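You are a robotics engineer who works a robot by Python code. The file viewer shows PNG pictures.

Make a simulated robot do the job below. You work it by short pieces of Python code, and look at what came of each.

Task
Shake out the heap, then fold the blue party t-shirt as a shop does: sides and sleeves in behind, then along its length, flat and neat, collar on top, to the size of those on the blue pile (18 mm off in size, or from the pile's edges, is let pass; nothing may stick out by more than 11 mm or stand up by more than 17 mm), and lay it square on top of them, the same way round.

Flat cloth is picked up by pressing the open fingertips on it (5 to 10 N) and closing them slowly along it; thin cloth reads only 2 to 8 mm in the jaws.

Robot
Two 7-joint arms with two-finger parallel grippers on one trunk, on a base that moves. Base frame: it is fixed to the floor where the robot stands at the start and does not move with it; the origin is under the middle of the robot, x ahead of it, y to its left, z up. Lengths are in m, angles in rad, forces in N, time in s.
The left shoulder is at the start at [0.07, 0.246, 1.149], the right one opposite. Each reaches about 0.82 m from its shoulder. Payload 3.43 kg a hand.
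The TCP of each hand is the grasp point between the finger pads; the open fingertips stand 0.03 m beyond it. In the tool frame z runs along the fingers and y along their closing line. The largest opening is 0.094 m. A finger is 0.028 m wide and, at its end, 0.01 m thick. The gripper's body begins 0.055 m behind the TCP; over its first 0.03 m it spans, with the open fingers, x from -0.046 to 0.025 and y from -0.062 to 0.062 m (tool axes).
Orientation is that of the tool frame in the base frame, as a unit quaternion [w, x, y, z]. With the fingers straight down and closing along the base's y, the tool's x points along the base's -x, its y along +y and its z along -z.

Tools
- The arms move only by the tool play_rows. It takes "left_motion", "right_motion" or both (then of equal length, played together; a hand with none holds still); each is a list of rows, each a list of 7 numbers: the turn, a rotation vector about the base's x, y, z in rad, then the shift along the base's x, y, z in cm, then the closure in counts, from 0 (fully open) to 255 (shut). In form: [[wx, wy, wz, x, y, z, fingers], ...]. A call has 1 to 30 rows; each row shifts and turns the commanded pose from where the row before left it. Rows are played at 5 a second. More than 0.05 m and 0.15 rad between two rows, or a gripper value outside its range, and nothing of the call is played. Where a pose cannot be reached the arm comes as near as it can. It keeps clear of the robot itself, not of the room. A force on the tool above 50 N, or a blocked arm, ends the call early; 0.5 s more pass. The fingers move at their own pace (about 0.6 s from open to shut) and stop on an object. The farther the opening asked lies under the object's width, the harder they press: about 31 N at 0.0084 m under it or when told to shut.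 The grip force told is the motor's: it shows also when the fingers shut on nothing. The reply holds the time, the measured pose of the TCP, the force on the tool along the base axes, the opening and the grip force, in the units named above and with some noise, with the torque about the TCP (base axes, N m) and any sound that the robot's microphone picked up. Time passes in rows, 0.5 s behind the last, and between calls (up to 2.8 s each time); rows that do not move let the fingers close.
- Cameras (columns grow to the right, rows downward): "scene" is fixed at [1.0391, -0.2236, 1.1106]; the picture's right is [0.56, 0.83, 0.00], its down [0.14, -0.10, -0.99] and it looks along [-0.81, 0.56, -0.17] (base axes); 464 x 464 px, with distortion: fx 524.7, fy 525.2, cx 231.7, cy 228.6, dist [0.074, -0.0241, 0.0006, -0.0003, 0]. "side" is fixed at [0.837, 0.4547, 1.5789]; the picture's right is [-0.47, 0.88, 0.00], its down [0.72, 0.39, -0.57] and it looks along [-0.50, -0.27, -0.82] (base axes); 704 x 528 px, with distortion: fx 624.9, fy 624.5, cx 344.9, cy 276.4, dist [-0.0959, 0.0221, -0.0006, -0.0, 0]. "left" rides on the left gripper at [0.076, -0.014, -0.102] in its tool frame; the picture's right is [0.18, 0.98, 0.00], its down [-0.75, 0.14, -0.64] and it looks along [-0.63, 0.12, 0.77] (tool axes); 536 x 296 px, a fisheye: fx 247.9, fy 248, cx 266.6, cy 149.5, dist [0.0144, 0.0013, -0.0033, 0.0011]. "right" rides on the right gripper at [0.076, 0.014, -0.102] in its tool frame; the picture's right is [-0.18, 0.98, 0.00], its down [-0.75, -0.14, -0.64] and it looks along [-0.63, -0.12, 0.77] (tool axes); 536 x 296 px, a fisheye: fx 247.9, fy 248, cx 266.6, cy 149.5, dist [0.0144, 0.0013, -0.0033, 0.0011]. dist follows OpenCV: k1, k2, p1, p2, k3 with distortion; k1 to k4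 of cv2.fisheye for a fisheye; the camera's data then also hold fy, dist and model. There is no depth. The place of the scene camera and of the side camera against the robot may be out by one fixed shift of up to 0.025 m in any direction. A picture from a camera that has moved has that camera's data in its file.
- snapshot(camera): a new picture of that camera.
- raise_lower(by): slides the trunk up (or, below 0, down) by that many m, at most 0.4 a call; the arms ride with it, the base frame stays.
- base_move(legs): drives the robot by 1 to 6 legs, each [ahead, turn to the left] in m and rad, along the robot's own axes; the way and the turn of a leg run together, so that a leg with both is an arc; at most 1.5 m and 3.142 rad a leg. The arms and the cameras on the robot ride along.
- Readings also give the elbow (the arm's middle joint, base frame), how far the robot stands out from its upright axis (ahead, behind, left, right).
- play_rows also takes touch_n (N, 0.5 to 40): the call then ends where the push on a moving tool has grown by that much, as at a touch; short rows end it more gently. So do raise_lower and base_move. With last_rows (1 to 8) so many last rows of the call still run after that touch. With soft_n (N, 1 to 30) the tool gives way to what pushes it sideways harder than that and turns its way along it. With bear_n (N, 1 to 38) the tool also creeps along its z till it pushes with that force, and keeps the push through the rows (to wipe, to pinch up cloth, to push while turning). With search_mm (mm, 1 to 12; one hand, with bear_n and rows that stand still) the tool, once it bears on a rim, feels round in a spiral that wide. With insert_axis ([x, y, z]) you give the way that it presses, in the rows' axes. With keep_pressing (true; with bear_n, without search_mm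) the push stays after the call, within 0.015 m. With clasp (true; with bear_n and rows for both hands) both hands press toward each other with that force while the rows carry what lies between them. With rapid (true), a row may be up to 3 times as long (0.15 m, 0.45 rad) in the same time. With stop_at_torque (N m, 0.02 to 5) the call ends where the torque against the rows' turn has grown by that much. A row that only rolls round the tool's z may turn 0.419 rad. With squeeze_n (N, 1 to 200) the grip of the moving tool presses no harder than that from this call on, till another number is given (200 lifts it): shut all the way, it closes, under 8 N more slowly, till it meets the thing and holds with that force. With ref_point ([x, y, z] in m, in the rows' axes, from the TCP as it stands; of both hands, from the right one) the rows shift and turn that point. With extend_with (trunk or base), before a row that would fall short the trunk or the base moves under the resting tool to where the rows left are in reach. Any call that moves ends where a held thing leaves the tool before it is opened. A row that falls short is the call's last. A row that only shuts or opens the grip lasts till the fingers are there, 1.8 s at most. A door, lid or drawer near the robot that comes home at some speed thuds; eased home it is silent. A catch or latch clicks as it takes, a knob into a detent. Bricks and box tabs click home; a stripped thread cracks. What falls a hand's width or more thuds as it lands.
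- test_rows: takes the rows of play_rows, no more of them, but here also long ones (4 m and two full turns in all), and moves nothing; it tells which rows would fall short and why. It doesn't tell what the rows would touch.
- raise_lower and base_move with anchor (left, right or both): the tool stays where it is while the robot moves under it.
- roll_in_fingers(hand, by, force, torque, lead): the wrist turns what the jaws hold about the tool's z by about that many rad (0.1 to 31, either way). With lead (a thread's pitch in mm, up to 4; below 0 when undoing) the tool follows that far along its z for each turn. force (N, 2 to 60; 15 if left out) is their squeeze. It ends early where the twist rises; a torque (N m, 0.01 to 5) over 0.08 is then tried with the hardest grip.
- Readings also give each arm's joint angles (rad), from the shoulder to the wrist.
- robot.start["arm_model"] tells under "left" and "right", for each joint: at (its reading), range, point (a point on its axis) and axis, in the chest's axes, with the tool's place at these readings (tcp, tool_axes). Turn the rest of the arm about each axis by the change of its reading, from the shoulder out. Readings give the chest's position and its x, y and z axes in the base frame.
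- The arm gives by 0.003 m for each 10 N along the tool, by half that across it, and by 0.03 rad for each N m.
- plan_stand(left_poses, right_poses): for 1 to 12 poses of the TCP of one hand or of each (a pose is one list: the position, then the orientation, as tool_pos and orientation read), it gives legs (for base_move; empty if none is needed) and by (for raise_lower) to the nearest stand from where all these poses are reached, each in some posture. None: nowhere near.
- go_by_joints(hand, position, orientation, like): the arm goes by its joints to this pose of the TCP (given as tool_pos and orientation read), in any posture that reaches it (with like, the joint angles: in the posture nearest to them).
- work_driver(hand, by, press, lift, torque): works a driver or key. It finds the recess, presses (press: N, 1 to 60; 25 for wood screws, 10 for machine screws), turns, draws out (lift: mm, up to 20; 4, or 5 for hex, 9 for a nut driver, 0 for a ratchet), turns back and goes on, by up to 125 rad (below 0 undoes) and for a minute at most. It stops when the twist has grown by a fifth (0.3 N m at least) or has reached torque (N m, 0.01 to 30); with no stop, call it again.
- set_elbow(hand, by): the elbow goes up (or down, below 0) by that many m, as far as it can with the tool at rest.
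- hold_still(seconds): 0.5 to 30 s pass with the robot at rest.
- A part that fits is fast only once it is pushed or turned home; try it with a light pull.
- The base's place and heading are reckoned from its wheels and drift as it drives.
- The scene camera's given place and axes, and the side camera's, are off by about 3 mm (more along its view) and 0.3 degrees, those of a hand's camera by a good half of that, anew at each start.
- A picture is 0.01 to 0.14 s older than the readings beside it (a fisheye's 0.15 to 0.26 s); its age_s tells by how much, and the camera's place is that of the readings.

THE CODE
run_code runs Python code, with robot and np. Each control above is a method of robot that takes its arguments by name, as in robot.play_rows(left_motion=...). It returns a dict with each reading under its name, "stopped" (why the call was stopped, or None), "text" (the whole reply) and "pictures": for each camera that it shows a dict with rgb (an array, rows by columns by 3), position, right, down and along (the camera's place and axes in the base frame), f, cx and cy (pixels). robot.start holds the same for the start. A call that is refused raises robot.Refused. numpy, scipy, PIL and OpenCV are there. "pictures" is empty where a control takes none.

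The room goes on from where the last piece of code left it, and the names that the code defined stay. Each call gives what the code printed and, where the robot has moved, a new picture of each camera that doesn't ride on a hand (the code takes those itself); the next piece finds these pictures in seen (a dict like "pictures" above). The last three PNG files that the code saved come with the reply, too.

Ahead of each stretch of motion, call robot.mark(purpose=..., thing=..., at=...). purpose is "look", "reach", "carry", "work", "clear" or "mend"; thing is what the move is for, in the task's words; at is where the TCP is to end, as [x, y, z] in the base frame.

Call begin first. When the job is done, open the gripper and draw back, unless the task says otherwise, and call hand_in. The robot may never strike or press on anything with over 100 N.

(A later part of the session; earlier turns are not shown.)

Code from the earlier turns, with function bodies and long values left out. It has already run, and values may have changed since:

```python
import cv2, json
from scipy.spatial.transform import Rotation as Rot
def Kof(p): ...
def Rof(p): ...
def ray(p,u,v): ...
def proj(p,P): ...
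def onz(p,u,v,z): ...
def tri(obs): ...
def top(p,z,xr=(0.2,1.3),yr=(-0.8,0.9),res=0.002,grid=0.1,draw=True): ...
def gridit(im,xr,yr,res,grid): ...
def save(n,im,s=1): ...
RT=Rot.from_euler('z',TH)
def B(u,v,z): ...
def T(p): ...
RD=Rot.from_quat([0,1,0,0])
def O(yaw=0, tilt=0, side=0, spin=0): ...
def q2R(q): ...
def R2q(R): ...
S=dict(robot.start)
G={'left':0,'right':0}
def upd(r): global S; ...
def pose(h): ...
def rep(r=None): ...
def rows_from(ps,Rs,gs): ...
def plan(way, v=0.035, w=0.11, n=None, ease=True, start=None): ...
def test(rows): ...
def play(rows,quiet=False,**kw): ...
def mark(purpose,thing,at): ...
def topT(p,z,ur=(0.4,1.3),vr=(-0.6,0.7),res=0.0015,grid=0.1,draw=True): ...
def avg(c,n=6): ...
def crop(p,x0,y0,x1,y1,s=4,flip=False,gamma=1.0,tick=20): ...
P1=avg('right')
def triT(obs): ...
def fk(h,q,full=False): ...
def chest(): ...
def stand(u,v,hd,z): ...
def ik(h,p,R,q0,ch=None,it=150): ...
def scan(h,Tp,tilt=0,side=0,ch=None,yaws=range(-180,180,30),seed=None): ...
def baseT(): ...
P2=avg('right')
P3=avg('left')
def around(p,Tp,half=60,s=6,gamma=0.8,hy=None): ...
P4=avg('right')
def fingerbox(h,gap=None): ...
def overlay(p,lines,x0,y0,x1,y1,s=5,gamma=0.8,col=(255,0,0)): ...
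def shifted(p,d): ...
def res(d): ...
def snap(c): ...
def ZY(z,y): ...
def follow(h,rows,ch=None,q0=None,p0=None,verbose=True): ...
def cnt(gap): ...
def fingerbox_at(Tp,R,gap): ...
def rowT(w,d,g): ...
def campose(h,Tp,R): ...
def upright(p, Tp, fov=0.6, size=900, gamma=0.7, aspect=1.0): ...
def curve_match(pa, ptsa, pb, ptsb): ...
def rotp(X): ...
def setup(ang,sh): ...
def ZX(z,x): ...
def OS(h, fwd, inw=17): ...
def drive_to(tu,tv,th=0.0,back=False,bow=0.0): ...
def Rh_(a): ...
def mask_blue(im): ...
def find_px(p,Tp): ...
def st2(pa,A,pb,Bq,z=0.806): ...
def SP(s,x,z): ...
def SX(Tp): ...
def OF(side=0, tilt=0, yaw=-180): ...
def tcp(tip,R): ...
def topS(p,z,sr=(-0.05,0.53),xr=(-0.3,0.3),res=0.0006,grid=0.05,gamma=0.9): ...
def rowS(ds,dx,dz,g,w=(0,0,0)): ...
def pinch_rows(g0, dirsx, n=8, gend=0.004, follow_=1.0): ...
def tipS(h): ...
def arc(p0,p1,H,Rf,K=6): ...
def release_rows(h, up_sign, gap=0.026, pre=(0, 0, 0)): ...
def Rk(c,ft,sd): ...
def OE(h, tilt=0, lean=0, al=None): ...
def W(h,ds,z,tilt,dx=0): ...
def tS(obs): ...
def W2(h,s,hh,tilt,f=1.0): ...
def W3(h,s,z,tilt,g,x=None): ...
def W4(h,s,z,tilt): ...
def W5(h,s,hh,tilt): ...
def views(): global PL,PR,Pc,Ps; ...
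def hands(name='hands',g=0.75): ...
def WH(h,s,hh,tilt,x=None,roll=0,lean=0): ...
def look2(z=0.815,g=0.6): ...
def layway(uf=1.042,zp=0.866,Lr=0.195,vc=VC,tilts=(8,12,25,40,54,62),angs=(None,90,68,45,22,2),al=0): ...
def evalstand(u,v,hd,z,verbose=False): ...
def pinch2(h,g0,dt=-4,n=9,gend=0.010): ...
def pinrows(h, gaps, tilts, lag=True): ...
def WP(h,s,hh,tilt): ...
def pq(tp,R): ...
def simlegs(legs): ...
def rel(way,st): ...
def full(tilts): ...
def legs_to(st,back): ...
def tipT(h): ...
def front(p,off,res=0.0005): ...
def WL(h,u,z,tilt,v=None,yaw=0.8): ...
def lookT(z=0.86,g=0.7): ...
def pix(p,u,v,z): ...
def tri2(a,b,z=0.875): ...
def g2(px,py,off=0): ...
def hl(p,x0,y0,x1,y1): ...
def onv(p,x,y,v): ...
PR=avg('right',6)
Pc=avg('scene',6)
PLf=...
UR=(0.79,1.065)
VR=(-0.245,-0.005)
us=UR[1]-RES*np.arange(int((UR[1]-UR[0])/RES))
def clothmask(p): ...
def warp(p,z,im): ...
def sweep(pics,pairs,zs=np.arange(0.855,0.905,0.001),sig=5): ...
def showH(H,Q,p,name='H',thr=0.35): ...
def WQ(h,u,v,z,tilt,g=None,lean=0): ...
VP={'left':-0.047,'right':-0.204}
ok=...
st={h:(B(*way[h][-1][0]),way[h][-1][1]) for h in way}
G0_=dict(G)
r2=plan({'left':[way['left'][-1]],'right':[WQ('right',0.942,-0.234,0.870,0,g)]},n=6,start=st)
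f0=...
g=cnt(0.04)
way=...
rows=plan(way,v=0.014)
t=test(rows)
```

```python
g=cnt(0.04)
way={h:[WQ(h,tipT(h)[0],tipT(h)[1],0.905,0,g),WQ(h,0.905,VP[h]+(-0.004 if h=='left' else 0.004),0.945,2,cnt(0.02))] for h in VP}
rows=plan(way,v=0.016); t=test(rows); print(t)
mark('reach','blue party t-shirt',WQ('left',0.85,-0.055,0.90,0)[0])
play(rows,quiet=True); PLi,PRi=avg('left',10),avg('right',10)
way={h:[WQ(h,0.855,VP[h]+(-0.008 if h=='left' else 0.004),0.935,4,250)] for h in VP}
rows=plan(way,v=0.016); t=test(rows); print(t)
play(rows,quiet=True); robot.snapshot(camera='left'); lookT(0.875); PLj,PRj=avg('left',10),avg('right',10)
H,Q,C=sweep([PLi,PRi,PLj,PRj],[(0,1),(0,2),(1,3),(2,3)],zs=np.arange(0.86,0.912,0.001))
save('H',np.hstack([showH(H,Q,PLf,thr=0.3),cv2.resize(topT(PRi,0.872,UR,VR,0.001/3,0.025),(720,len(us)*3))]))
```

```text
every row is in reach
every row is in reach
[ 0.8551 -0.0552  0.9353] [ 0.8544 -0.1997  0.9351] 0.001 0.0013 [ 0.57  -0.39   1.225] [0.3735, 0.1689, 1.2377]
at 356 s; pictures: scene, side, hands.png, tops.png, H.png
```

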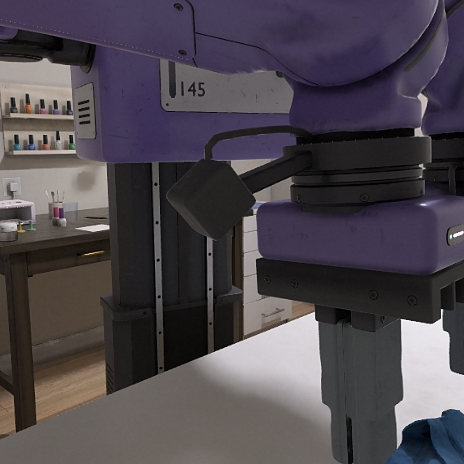

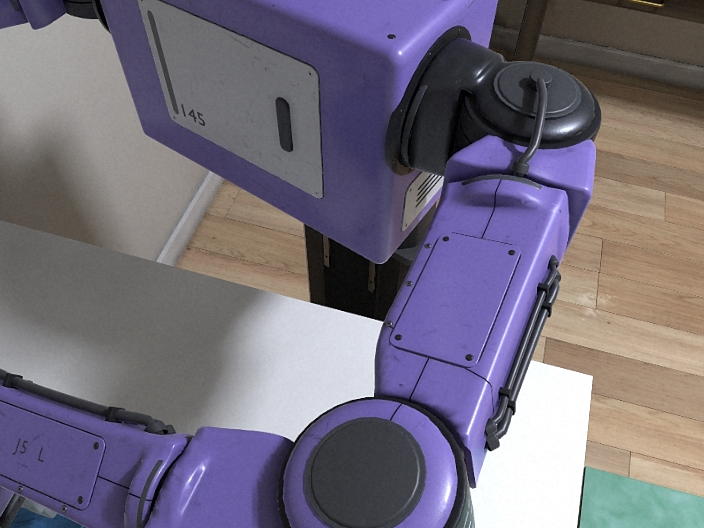

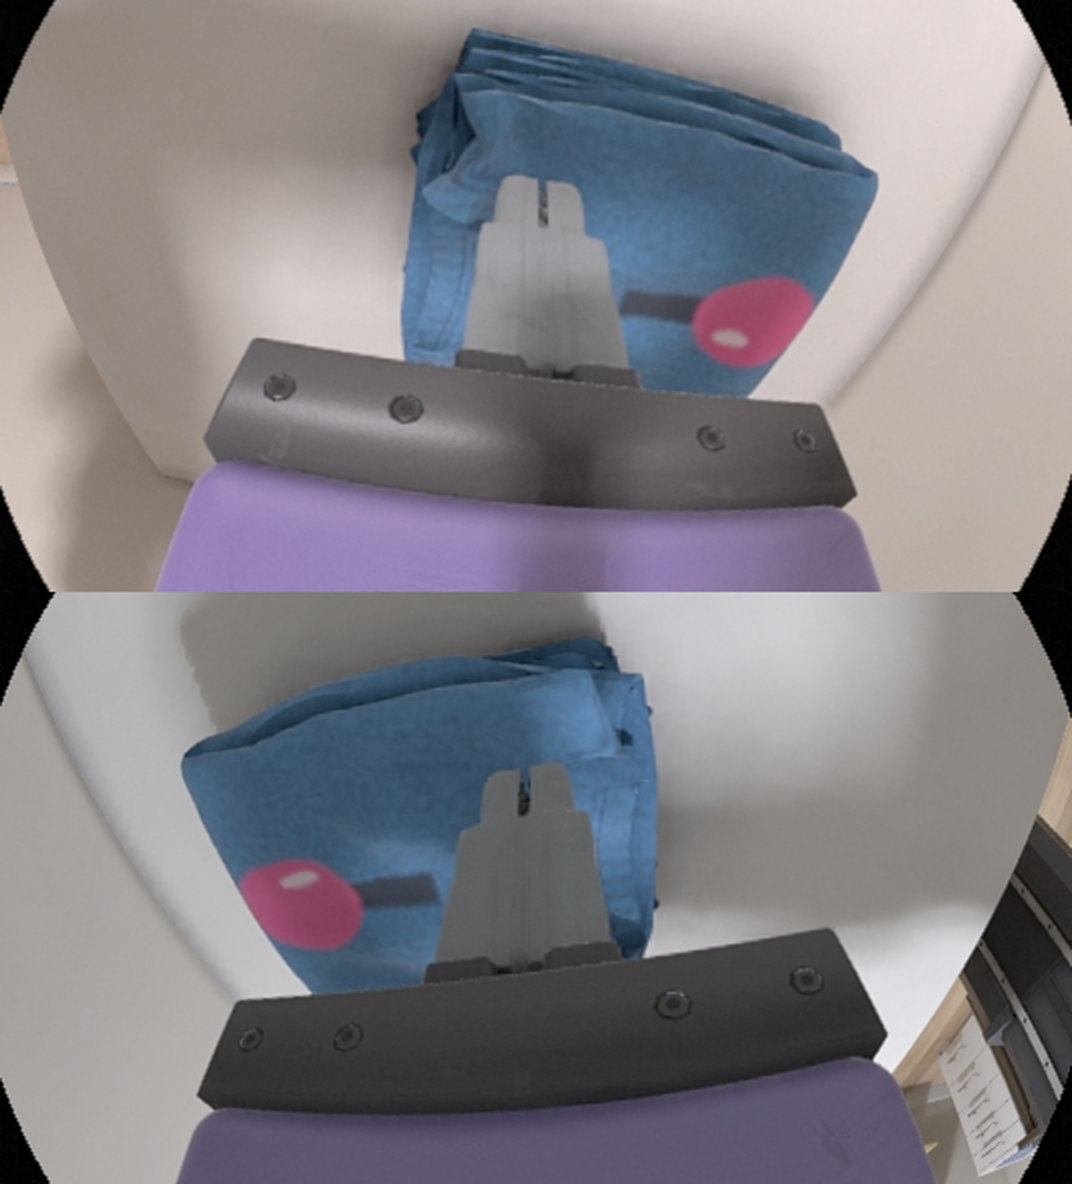

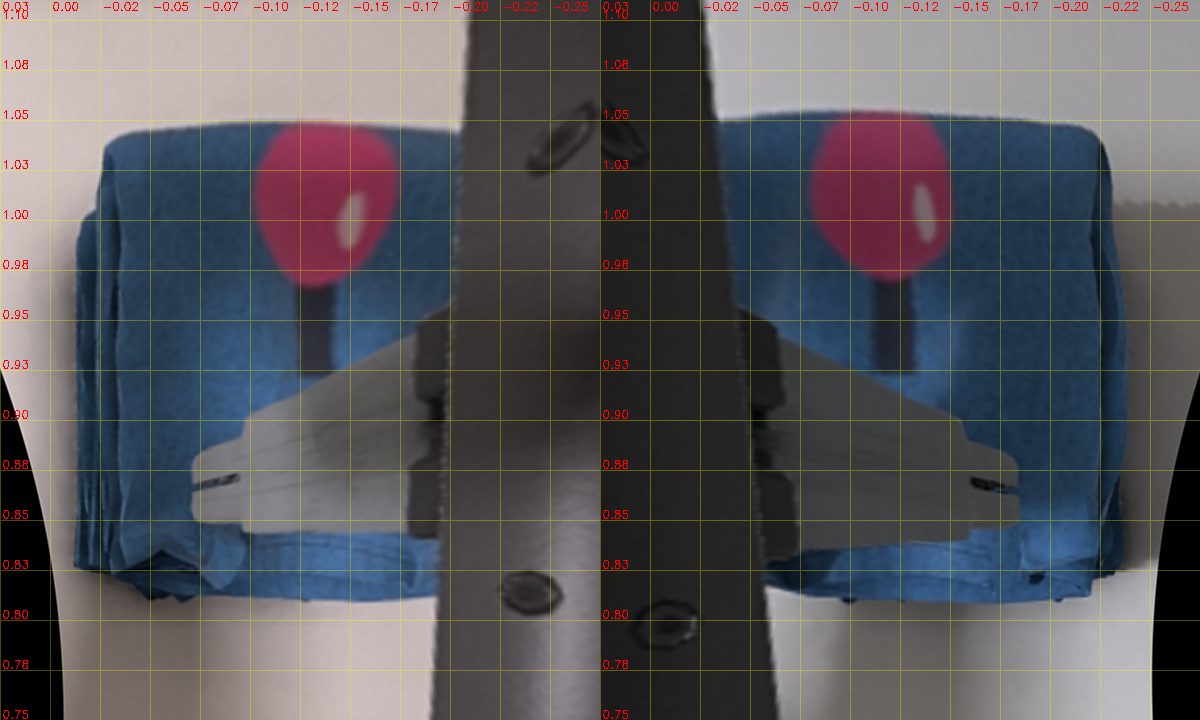

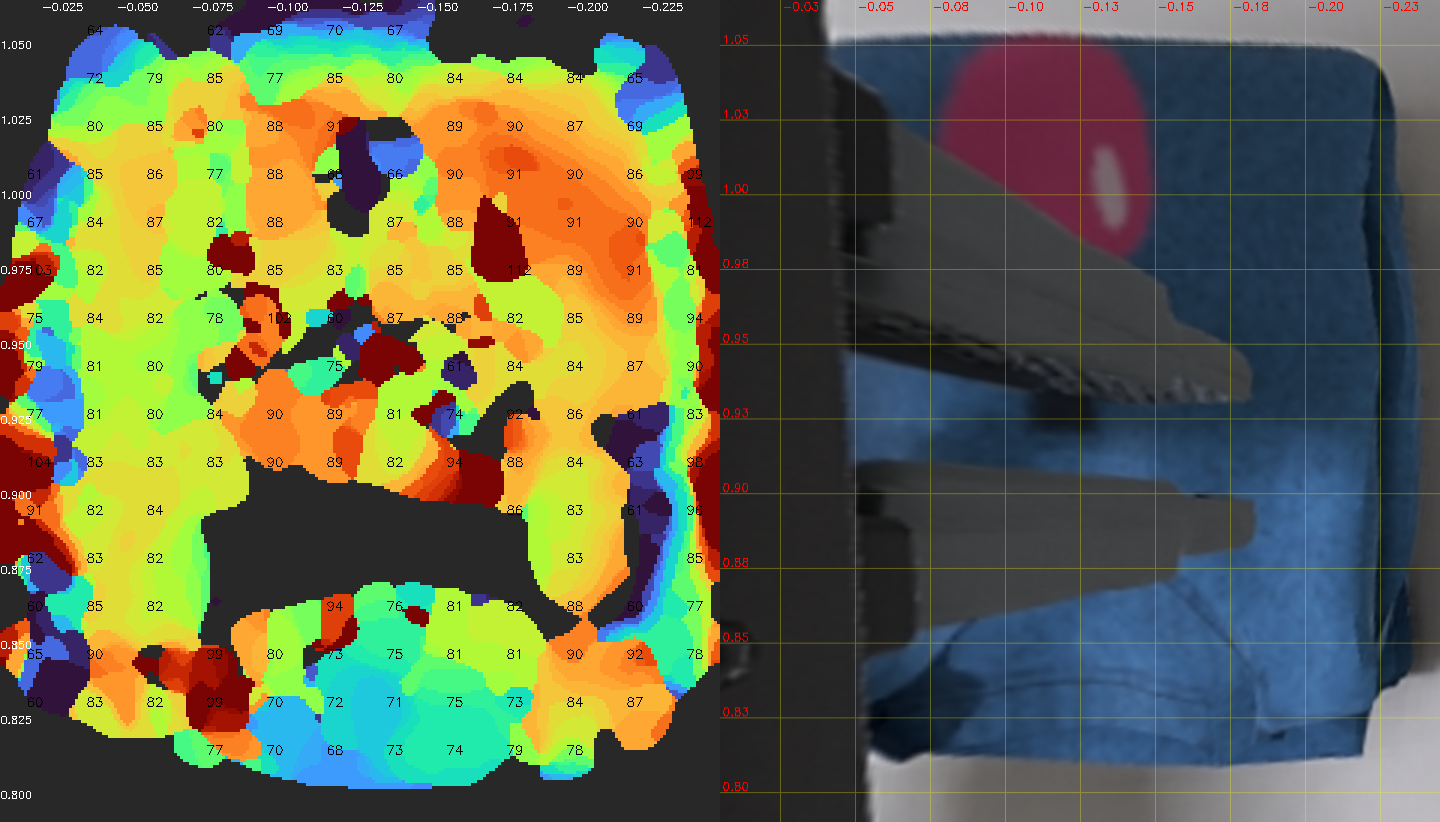

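```python
gc=cnt(0.004)
way={'left':[WQ('left',0.868,-0.064,0.905,1,gc),WQ('left',0.870,-0.064,0.8685,1,gc)],
     'right':[WQ('right',0.855,-0.202,0.905,2,250),WQ('right',0.855,-0.202,0.878,2,250)]}
rows=plan(way,v=0.012)
gaps=np.linspace(0.004,0.056,9)
L=[rowT((0,0,0),(-(gaps[k+1]-gaps[k])/2,0,0),cnt(gaps[k])) for k in range(8)]+[rowT((0,0,0),(0,0,0),cnt(gaps[-1]))]*2
Rr=[rowT((0,0,0),(-0.002,-0.0005,0),250)]*6+[rowT((0,0,0),(0,0,-0.0045),250)]*2+[rowT((0,0,0),(0,0,0),250)]*2
rows={'left':rows['left']+L,'right':rows['right']+Rr}
t=test(rows); print(len(rows['left']),t)
if t.startswith('every'):
    mark('work','blue party t-shirt',WQ('left',0.844,-0.064,0.87,1)[0])
    f0={h:np.array(S[h+'_force']) for h in VP}
    play(rows,quiet=True); lookT(0.872); print({h:np.array(S[h+'_force'])-f0[h] for h in VP})
```

```text
18 every row is in reach
[ 0.8449 -0.0642  0.8699] [ 0.8431 -0.2048  0.8702] 0.0541 0.0014 [ 0.573 -0.385  1.195] [0.3733, 0.1691, 1.235]
{'left': array([2.3, 0.2, 3.8]), 'right': array([ 1.5, -0.9,  3.3])}
at 361 s; pictures: scene, side, hands.png, tops.png
```

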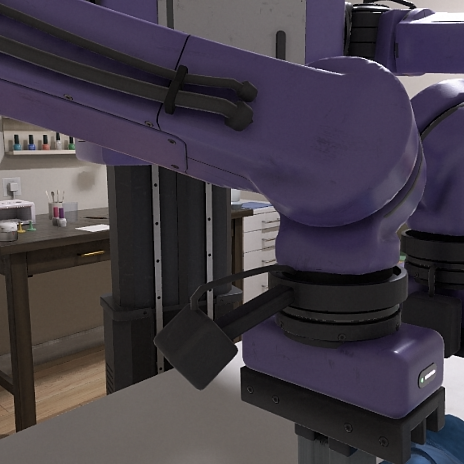

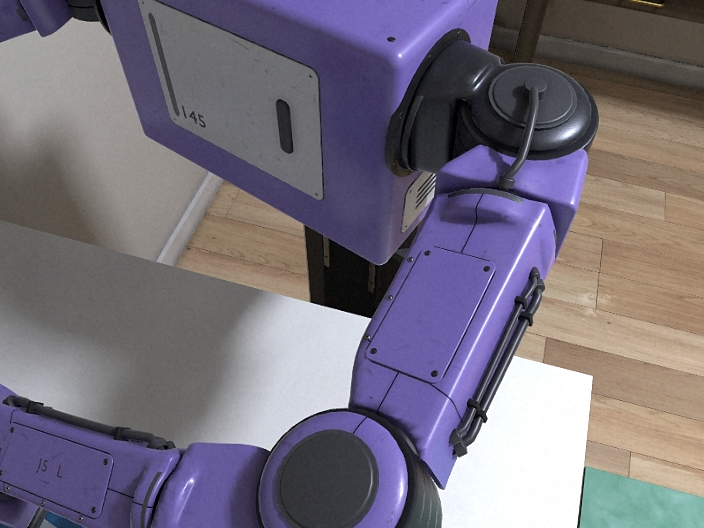

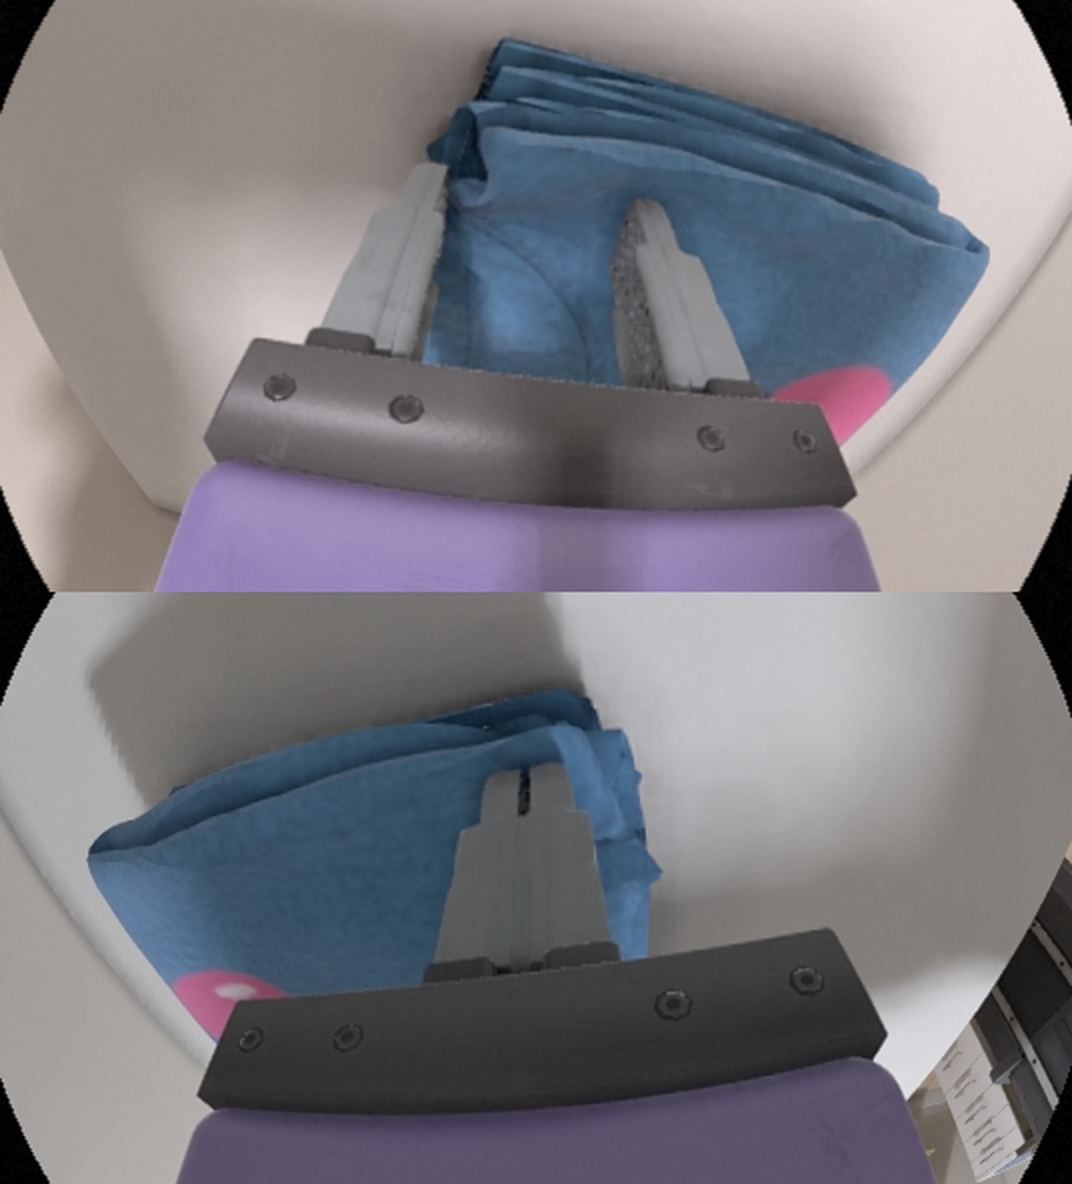

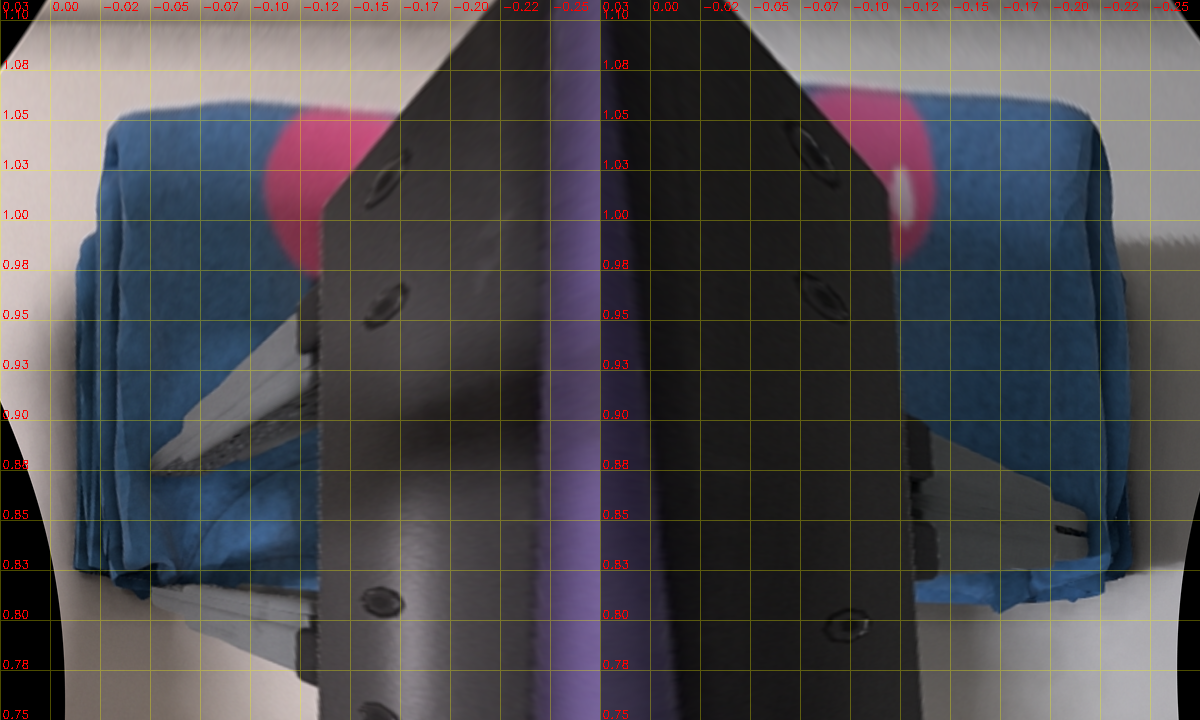

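```python
ax=(OE('left',1,0,1.0)*OE('left',0,0,1.0).inv()).as_rotvec()
L=[[*map(float,ax*1.5),-0.08,-0.016,-0.06,G['left']]]*2+[[0,0,0,0,0,0,G['left']]]*5
play({'left':L,'right':[[0,0,0,0,0,0,250]]*7},quiet=True,bear_n=11)
print(tipT('left'),tipT('right'),{h:np.array(S[h+'_force'])-f0[h] for h in VP},S['left_torque'])
way={'left':[WQ('left',0.845,-0.064,0.905,4,G['left']),WQ('left',0.875,-0.05,0.945,3,250)],
     'right':[WQ('right',0.843,-0.205,0.905,2,250),WQ('right',0.885,-0.21,0.945,3,250)]}
rows=plan(way,v=0.016); t=test(rows); print(t)
if t.startswith('every'):
    play(rows,quiet=True); robot.snapshot(camera='left'); lookT(0.875); PLk,PRk=avg('left',10),avg('right',10)
    save('z',np.hstack([crop(PLk,150,20,260,190,5.5,gamma=0.65,tick=10),crop(PRk,280,20,390,190,5.5,gamma=0.55,tick=10)]))
```

```text
[ 0.8441 -0.0644  0.8676] [ 0.843  -0.2046  0.8689] {'left': array([ 1.4,  1.6, 12.7]), 'right': array([ 2.1, -2.2, 10. ])} [0.05, 0.03, 0.04]
every row is in reach
[ 0.8749 -0.0494  0.9395] [ 0.8858 -0.2105  0.9393] 0.0021 0.0013 [ 0.589 -0.373  1.229] [0.3737, 0.1689, 1.2391]
at 365 s; pictures: scene, side, hands.png, tops.png, z.png
```

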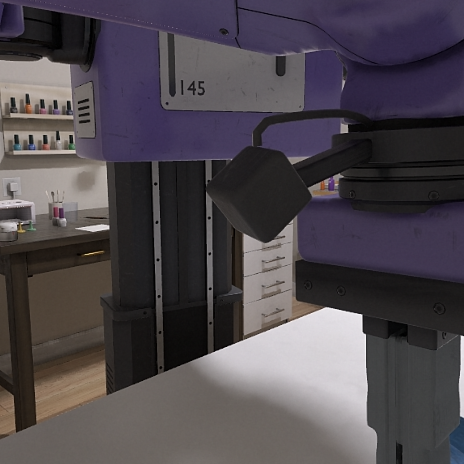

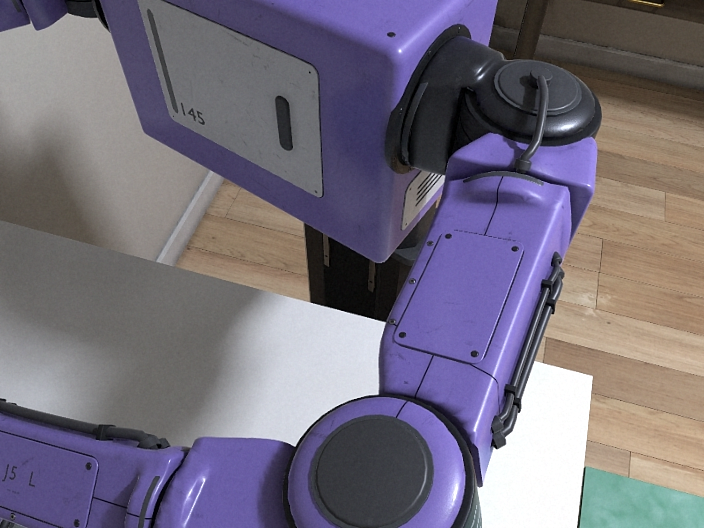

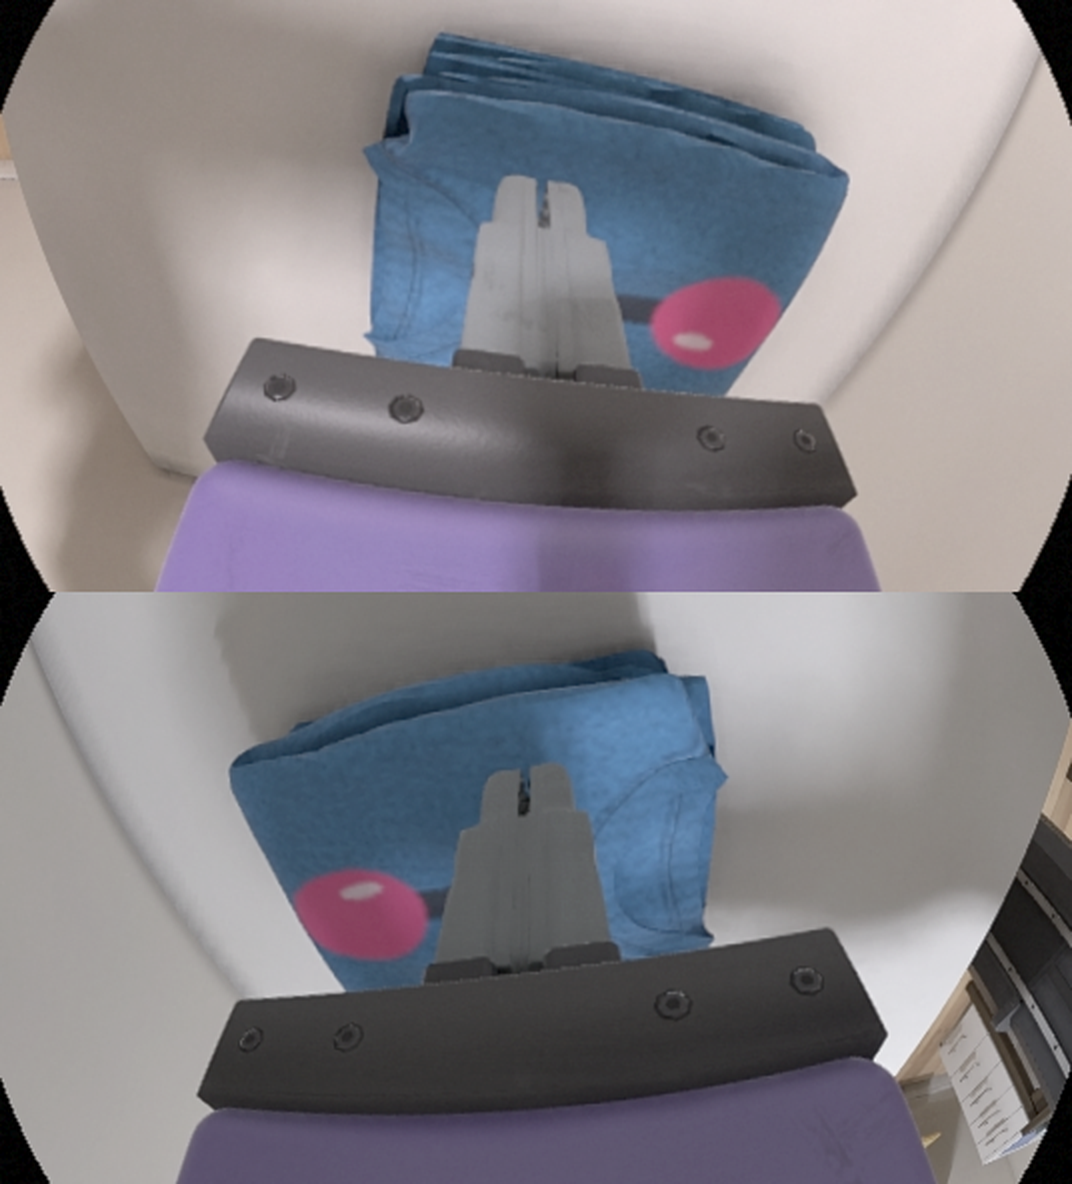

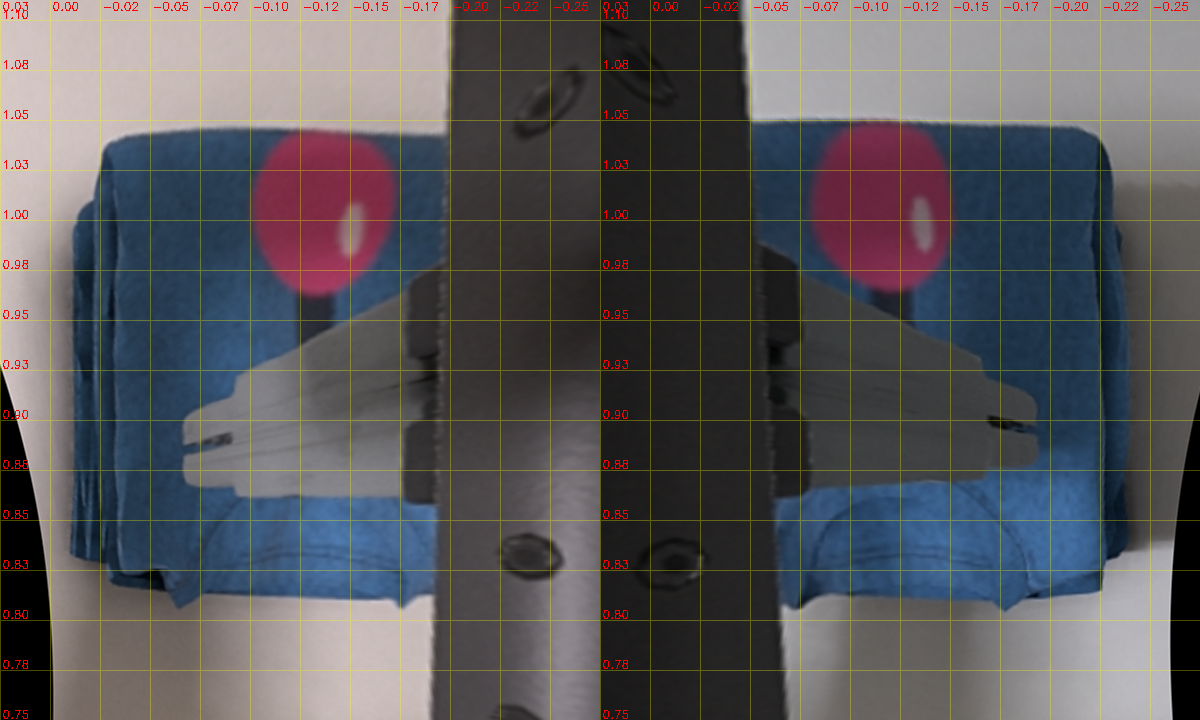

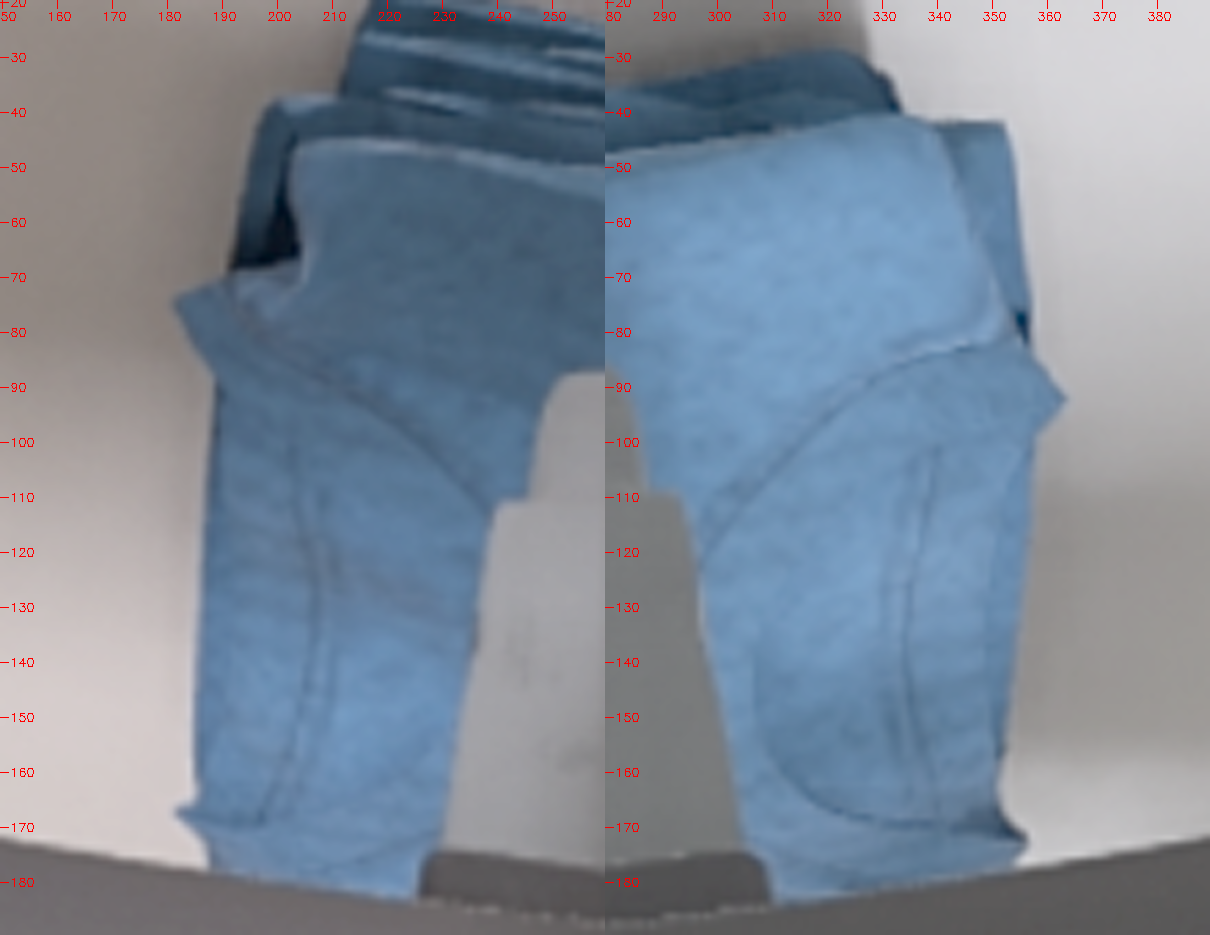

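```python
GS=0.06
def SPAT(u,v,z,beta=56,yaw=-15,gap=GS):
    R=RT*Rh_(yaw)*Rot.from_euler('x',beta,degrees=True)*Rh_(180)*RD
    y=RT.inv().apply(R.apply([0,1,0])); y*=-np.sign(y[2])
    tip=np.array([u,v,z])-y*(gap/2+0.009)
    return (tcp(tip,R),R,cnt(gap))
for yaw in (0,-10,-20,-30):
    w=SPAT(0.925,-0.25,0.885,yaw=yaw); print(yaw,RT.inv().apply(w[1].apply([0,0,1])).round(2),w[0].round(3))
    way={'right':[SPAT(0.91,-0.26,0.92,40,yaw),w,SPAT(0.925,-0.234,0.866,yaw=yaw),SPAT(0.925,-0.203,0.866,yaw=yaw),SPAT(0.96,-0.245,0.866,yaw=yaw)]}
    rows=plan(way,v=0.02); print(len(rows['right']),test(rows)[:300]); q,_=follow('right',rows['right'])
```

```text
0 [ 0.    0.83 -0.56] [ 0.925 -0.253  0.934]
25 right hand would fall short: row 24, 25 (row 24: the arm is stretched; short by 0.024 m and 0.0 rad; the last pose is in reach with the trunk moved by -0.15 m; with extend_with the robot looks for a place from which the rows are in reach)
right err 0.0289 q [ 1.28  0.24  1.35  0.31  2.12  1.84 -1.02] elbow [ 0.65 -0.25  1.14]
-10 [ 0.14  0.82 -0.56] [ 0.924 -0.253  0.934]
24 right hand would fall short: row 24 (row 24: the arm is stretched; short by 0.007 m and 0.0 rad; the last pose is in reach with the trunk moved by -0.05 m; with extend_with the robot looks for a place from which the rows are in reach)
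right err 0.0053 q [ 1.21  0.19  1.66  0.19  1.89  1.79 -0.93] elbow [ 0.64 -0.27  1.14]
-20 [ 0.28  0.78 -0.56] [ 0.924 -0.253  0.934]
22 every row is in reach
right err 0.0003 q [ 1.13  0.46  1.77  0.7   1.96  1.41 -0.52] elbow [ 0.59 -0.34  1.13]
-30 [ 0.41  0.72 -0.56] [ 0.923 -0.253  0.934]
21 every row is in reach
right err 0.0002 q [ 1.06  0.6   1.83  0.96  1.97  1.13 -0.23] elbow [ 0.56 -0.37  1.12]
at 365 s; pictures: scene, side
```

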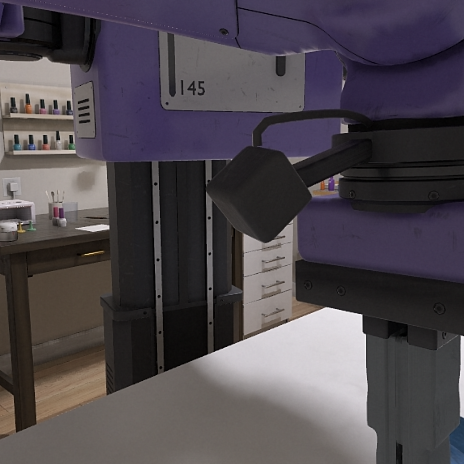

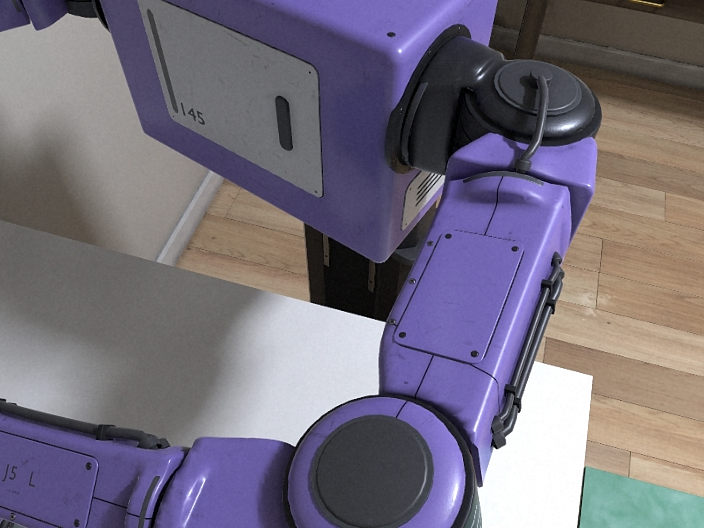

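```python
ims=[]
for p in [P1,P2,P3,P4]:
    im=p['rgb'].copy(); uv=proj(p,np.array([Pc['position'],B(0.87,-0.41,1.04),B(0.87,-0.41,0.8)]))
    for (x,y),c in zip(uv,[(255,0,0),(0,255,0),(255,255,0)]): cv2.circle(im,(int(x),int(y)),6,c,1)
    ims.append(im)
save('chk',np.vstack([np.hstack(ims[:2]),np.hstack(ims[2:])]))
```

```text
at 365 s; pictures: chk.png
```

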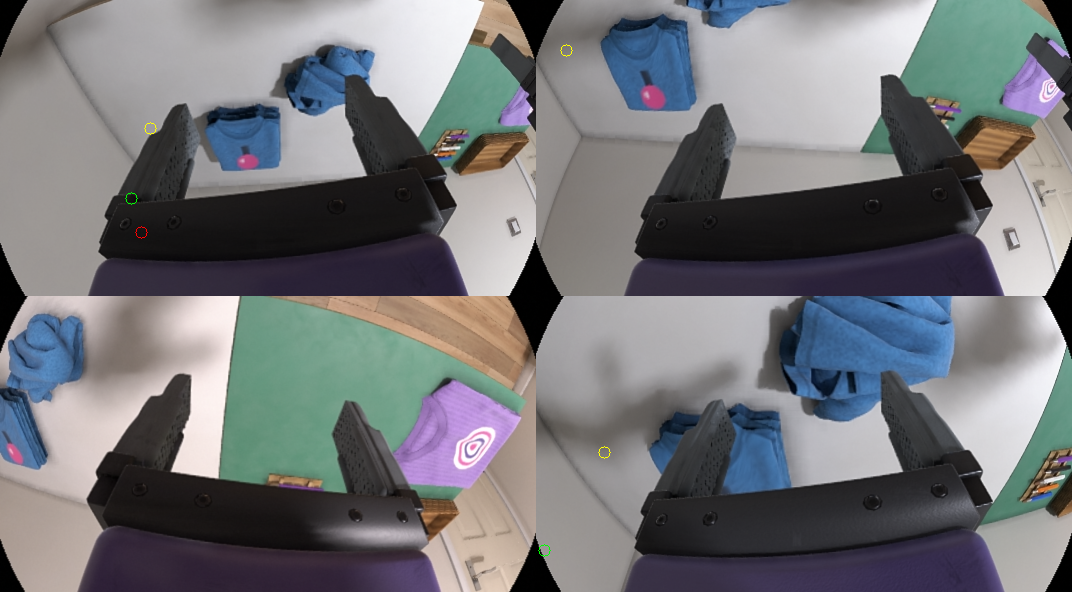

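```python
YW=-20; US=0.925
way={'right':[SPAT(0.91,-0.262,0.915,42,YW),SPAT(US,-0.250,0.880,yaw=YW),SPAT(US,-0.238,0.8655,yaw=YW)],
     'left':[WQ('left',0.842,-0.046,0.915,2,250),WQ('left',0.840,-0.046,0.885,2,250),WQ('left',0.840,-0.046,0.8685,2,250)]}
rows=plan(way,v=0.014,w=0.12); t=test(rows); print(len(rows['left']),t)
def Epos():
    p,R=pose('right'); y=RT.inv().apply(R.apply([0,1,0])); y*=-np.sign(y[2]); return (tipT('right')+y*(S['right_finger_gap']/2+0.009)).round(4)
if t.startswith('every'):
    mark('mend','blue party t-shirt',way['right'][-1][0])
    play(rows,quiet=True); views(); hands(g=0.6); print(Epos(),tipT('left'),S['left_force'],S['right_force'],T(S['right_elbow']),T(PR['position']))
    save('z',crop(PR,150,0,420,200,4.2,gamma=0.55))
```

```text
17 every row is in reach
[ 0.9252 -0.2386  0.8665] [ 0.84   -0.0463  0.8704] [0.7, 0.0, 4.4] [-0.5, 1.1, 2.8] [ 0.55123478 -0.37514827  1.125     ] [ 0.96365866 -0.35396148  0.9609    ]
at 369 s; pictures: scene, side, hands.png, z.png
```

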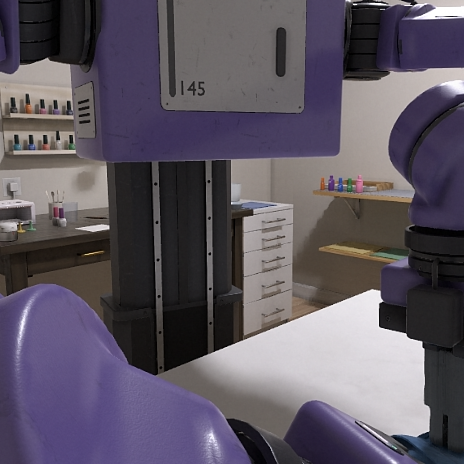

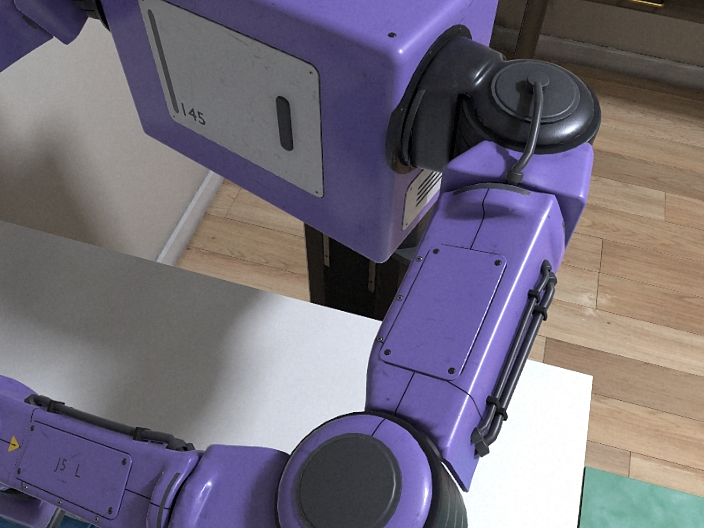

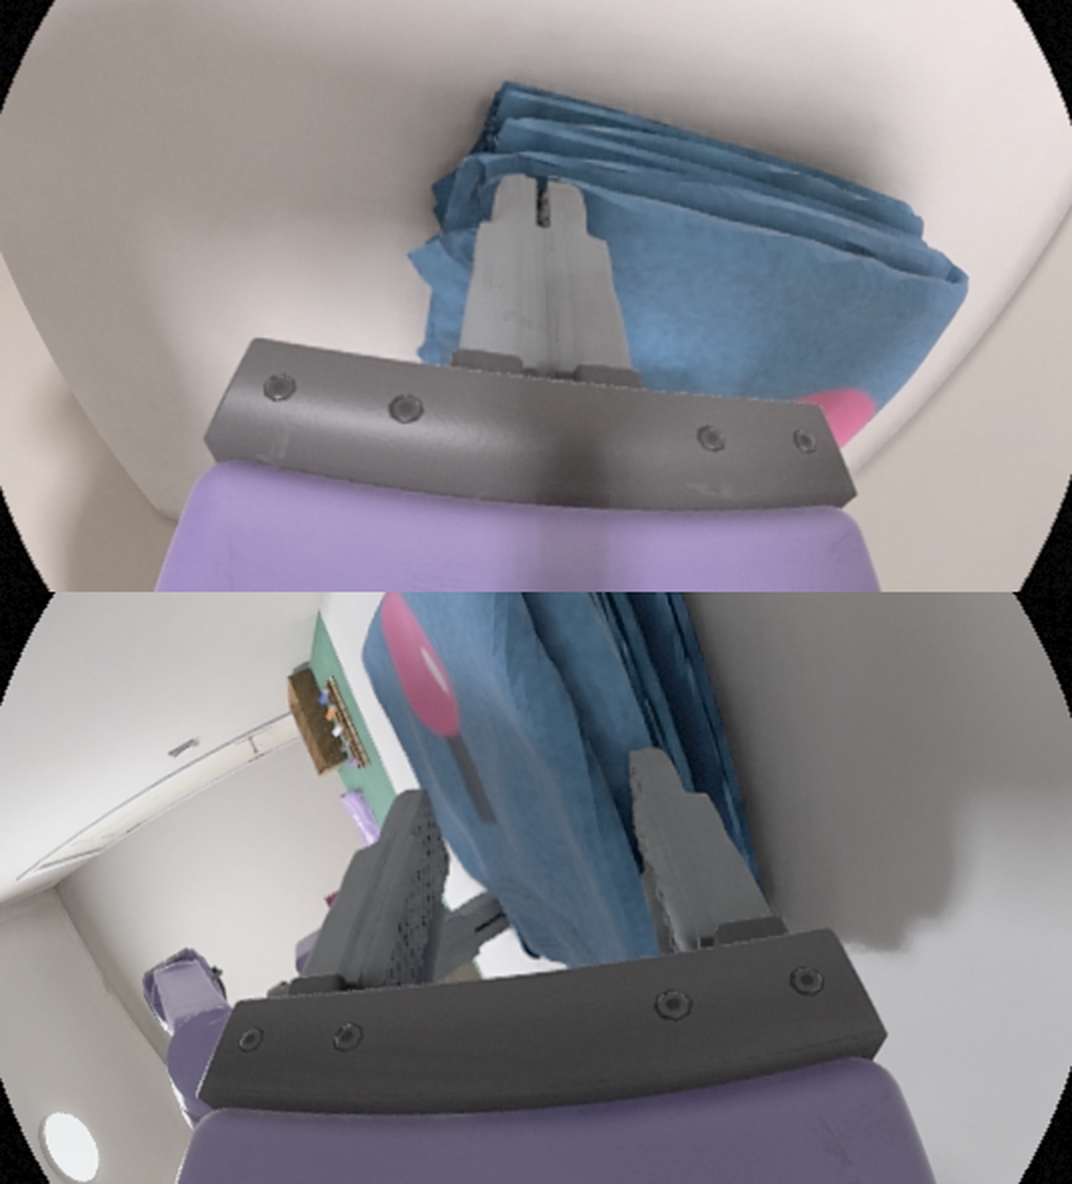

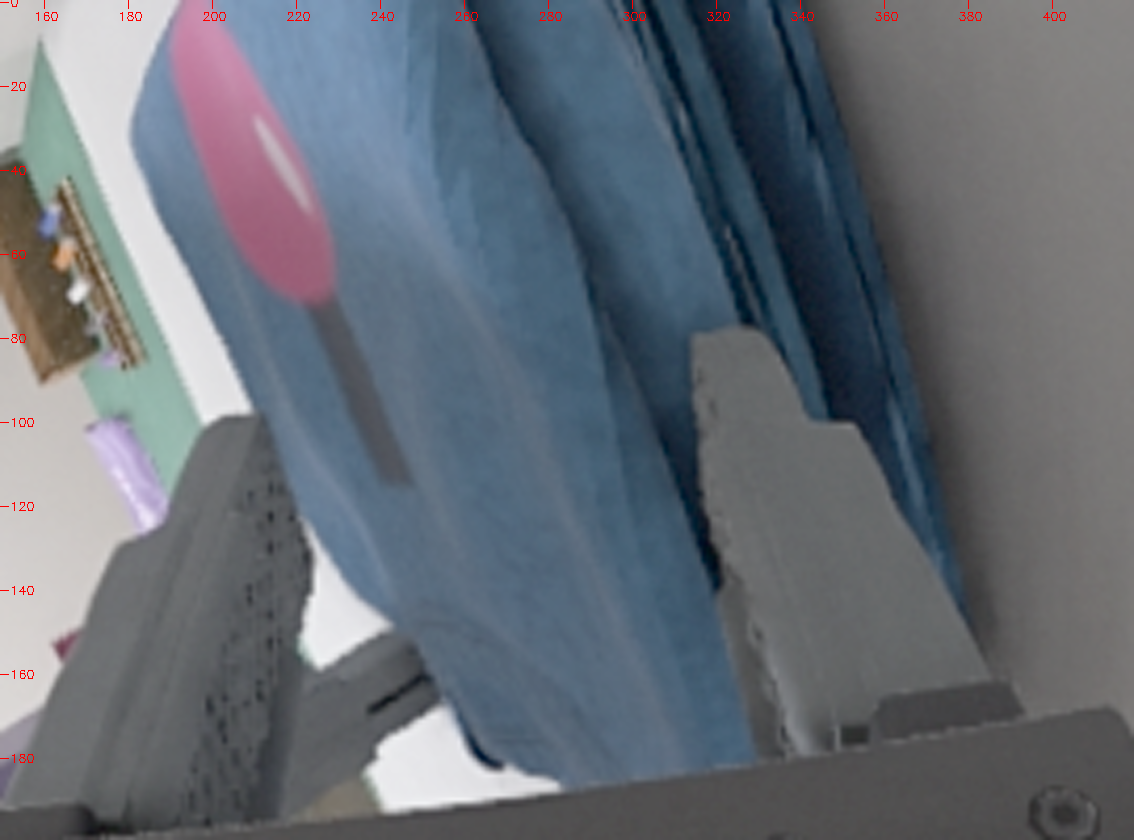

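```python
f0={h:np.array(S[h+'_force']) for h in VP}
rows={'right':[rowT((0,0,0),(0.0,0.004,0.0),cnt(GS))]*8+[rowT((0,0,0),(0,0,0),cnt(GS))]*2}
t=test(rows); print(t)
if t.startswith('every'):
    mark('mend','blue party t-shirt',SPAT(US,-0.2065,0.866,yaw=YW)[0])
    play(rows,quiet=True,touch_n=9); views(); print(Epos(),{h:np.array(S[h+'_force'])-f0[h] for h in VP},T(PR['position']))
    save('z',crop(PR,150,0,420,200,4.2,gamma=0.55)); hands(g=0.6)
```

```text
every row is in reach
[ 0.9242 -0.2071  0.8668] {'left': array([0.2, 0.1, 0.2]), 'right': array([ 0.8, -1.7,  0.9])} [ 0.96309691 -0.32203399  0.9615    ]
at 372 s; pictures: scene, side, z.png, hands.png
```

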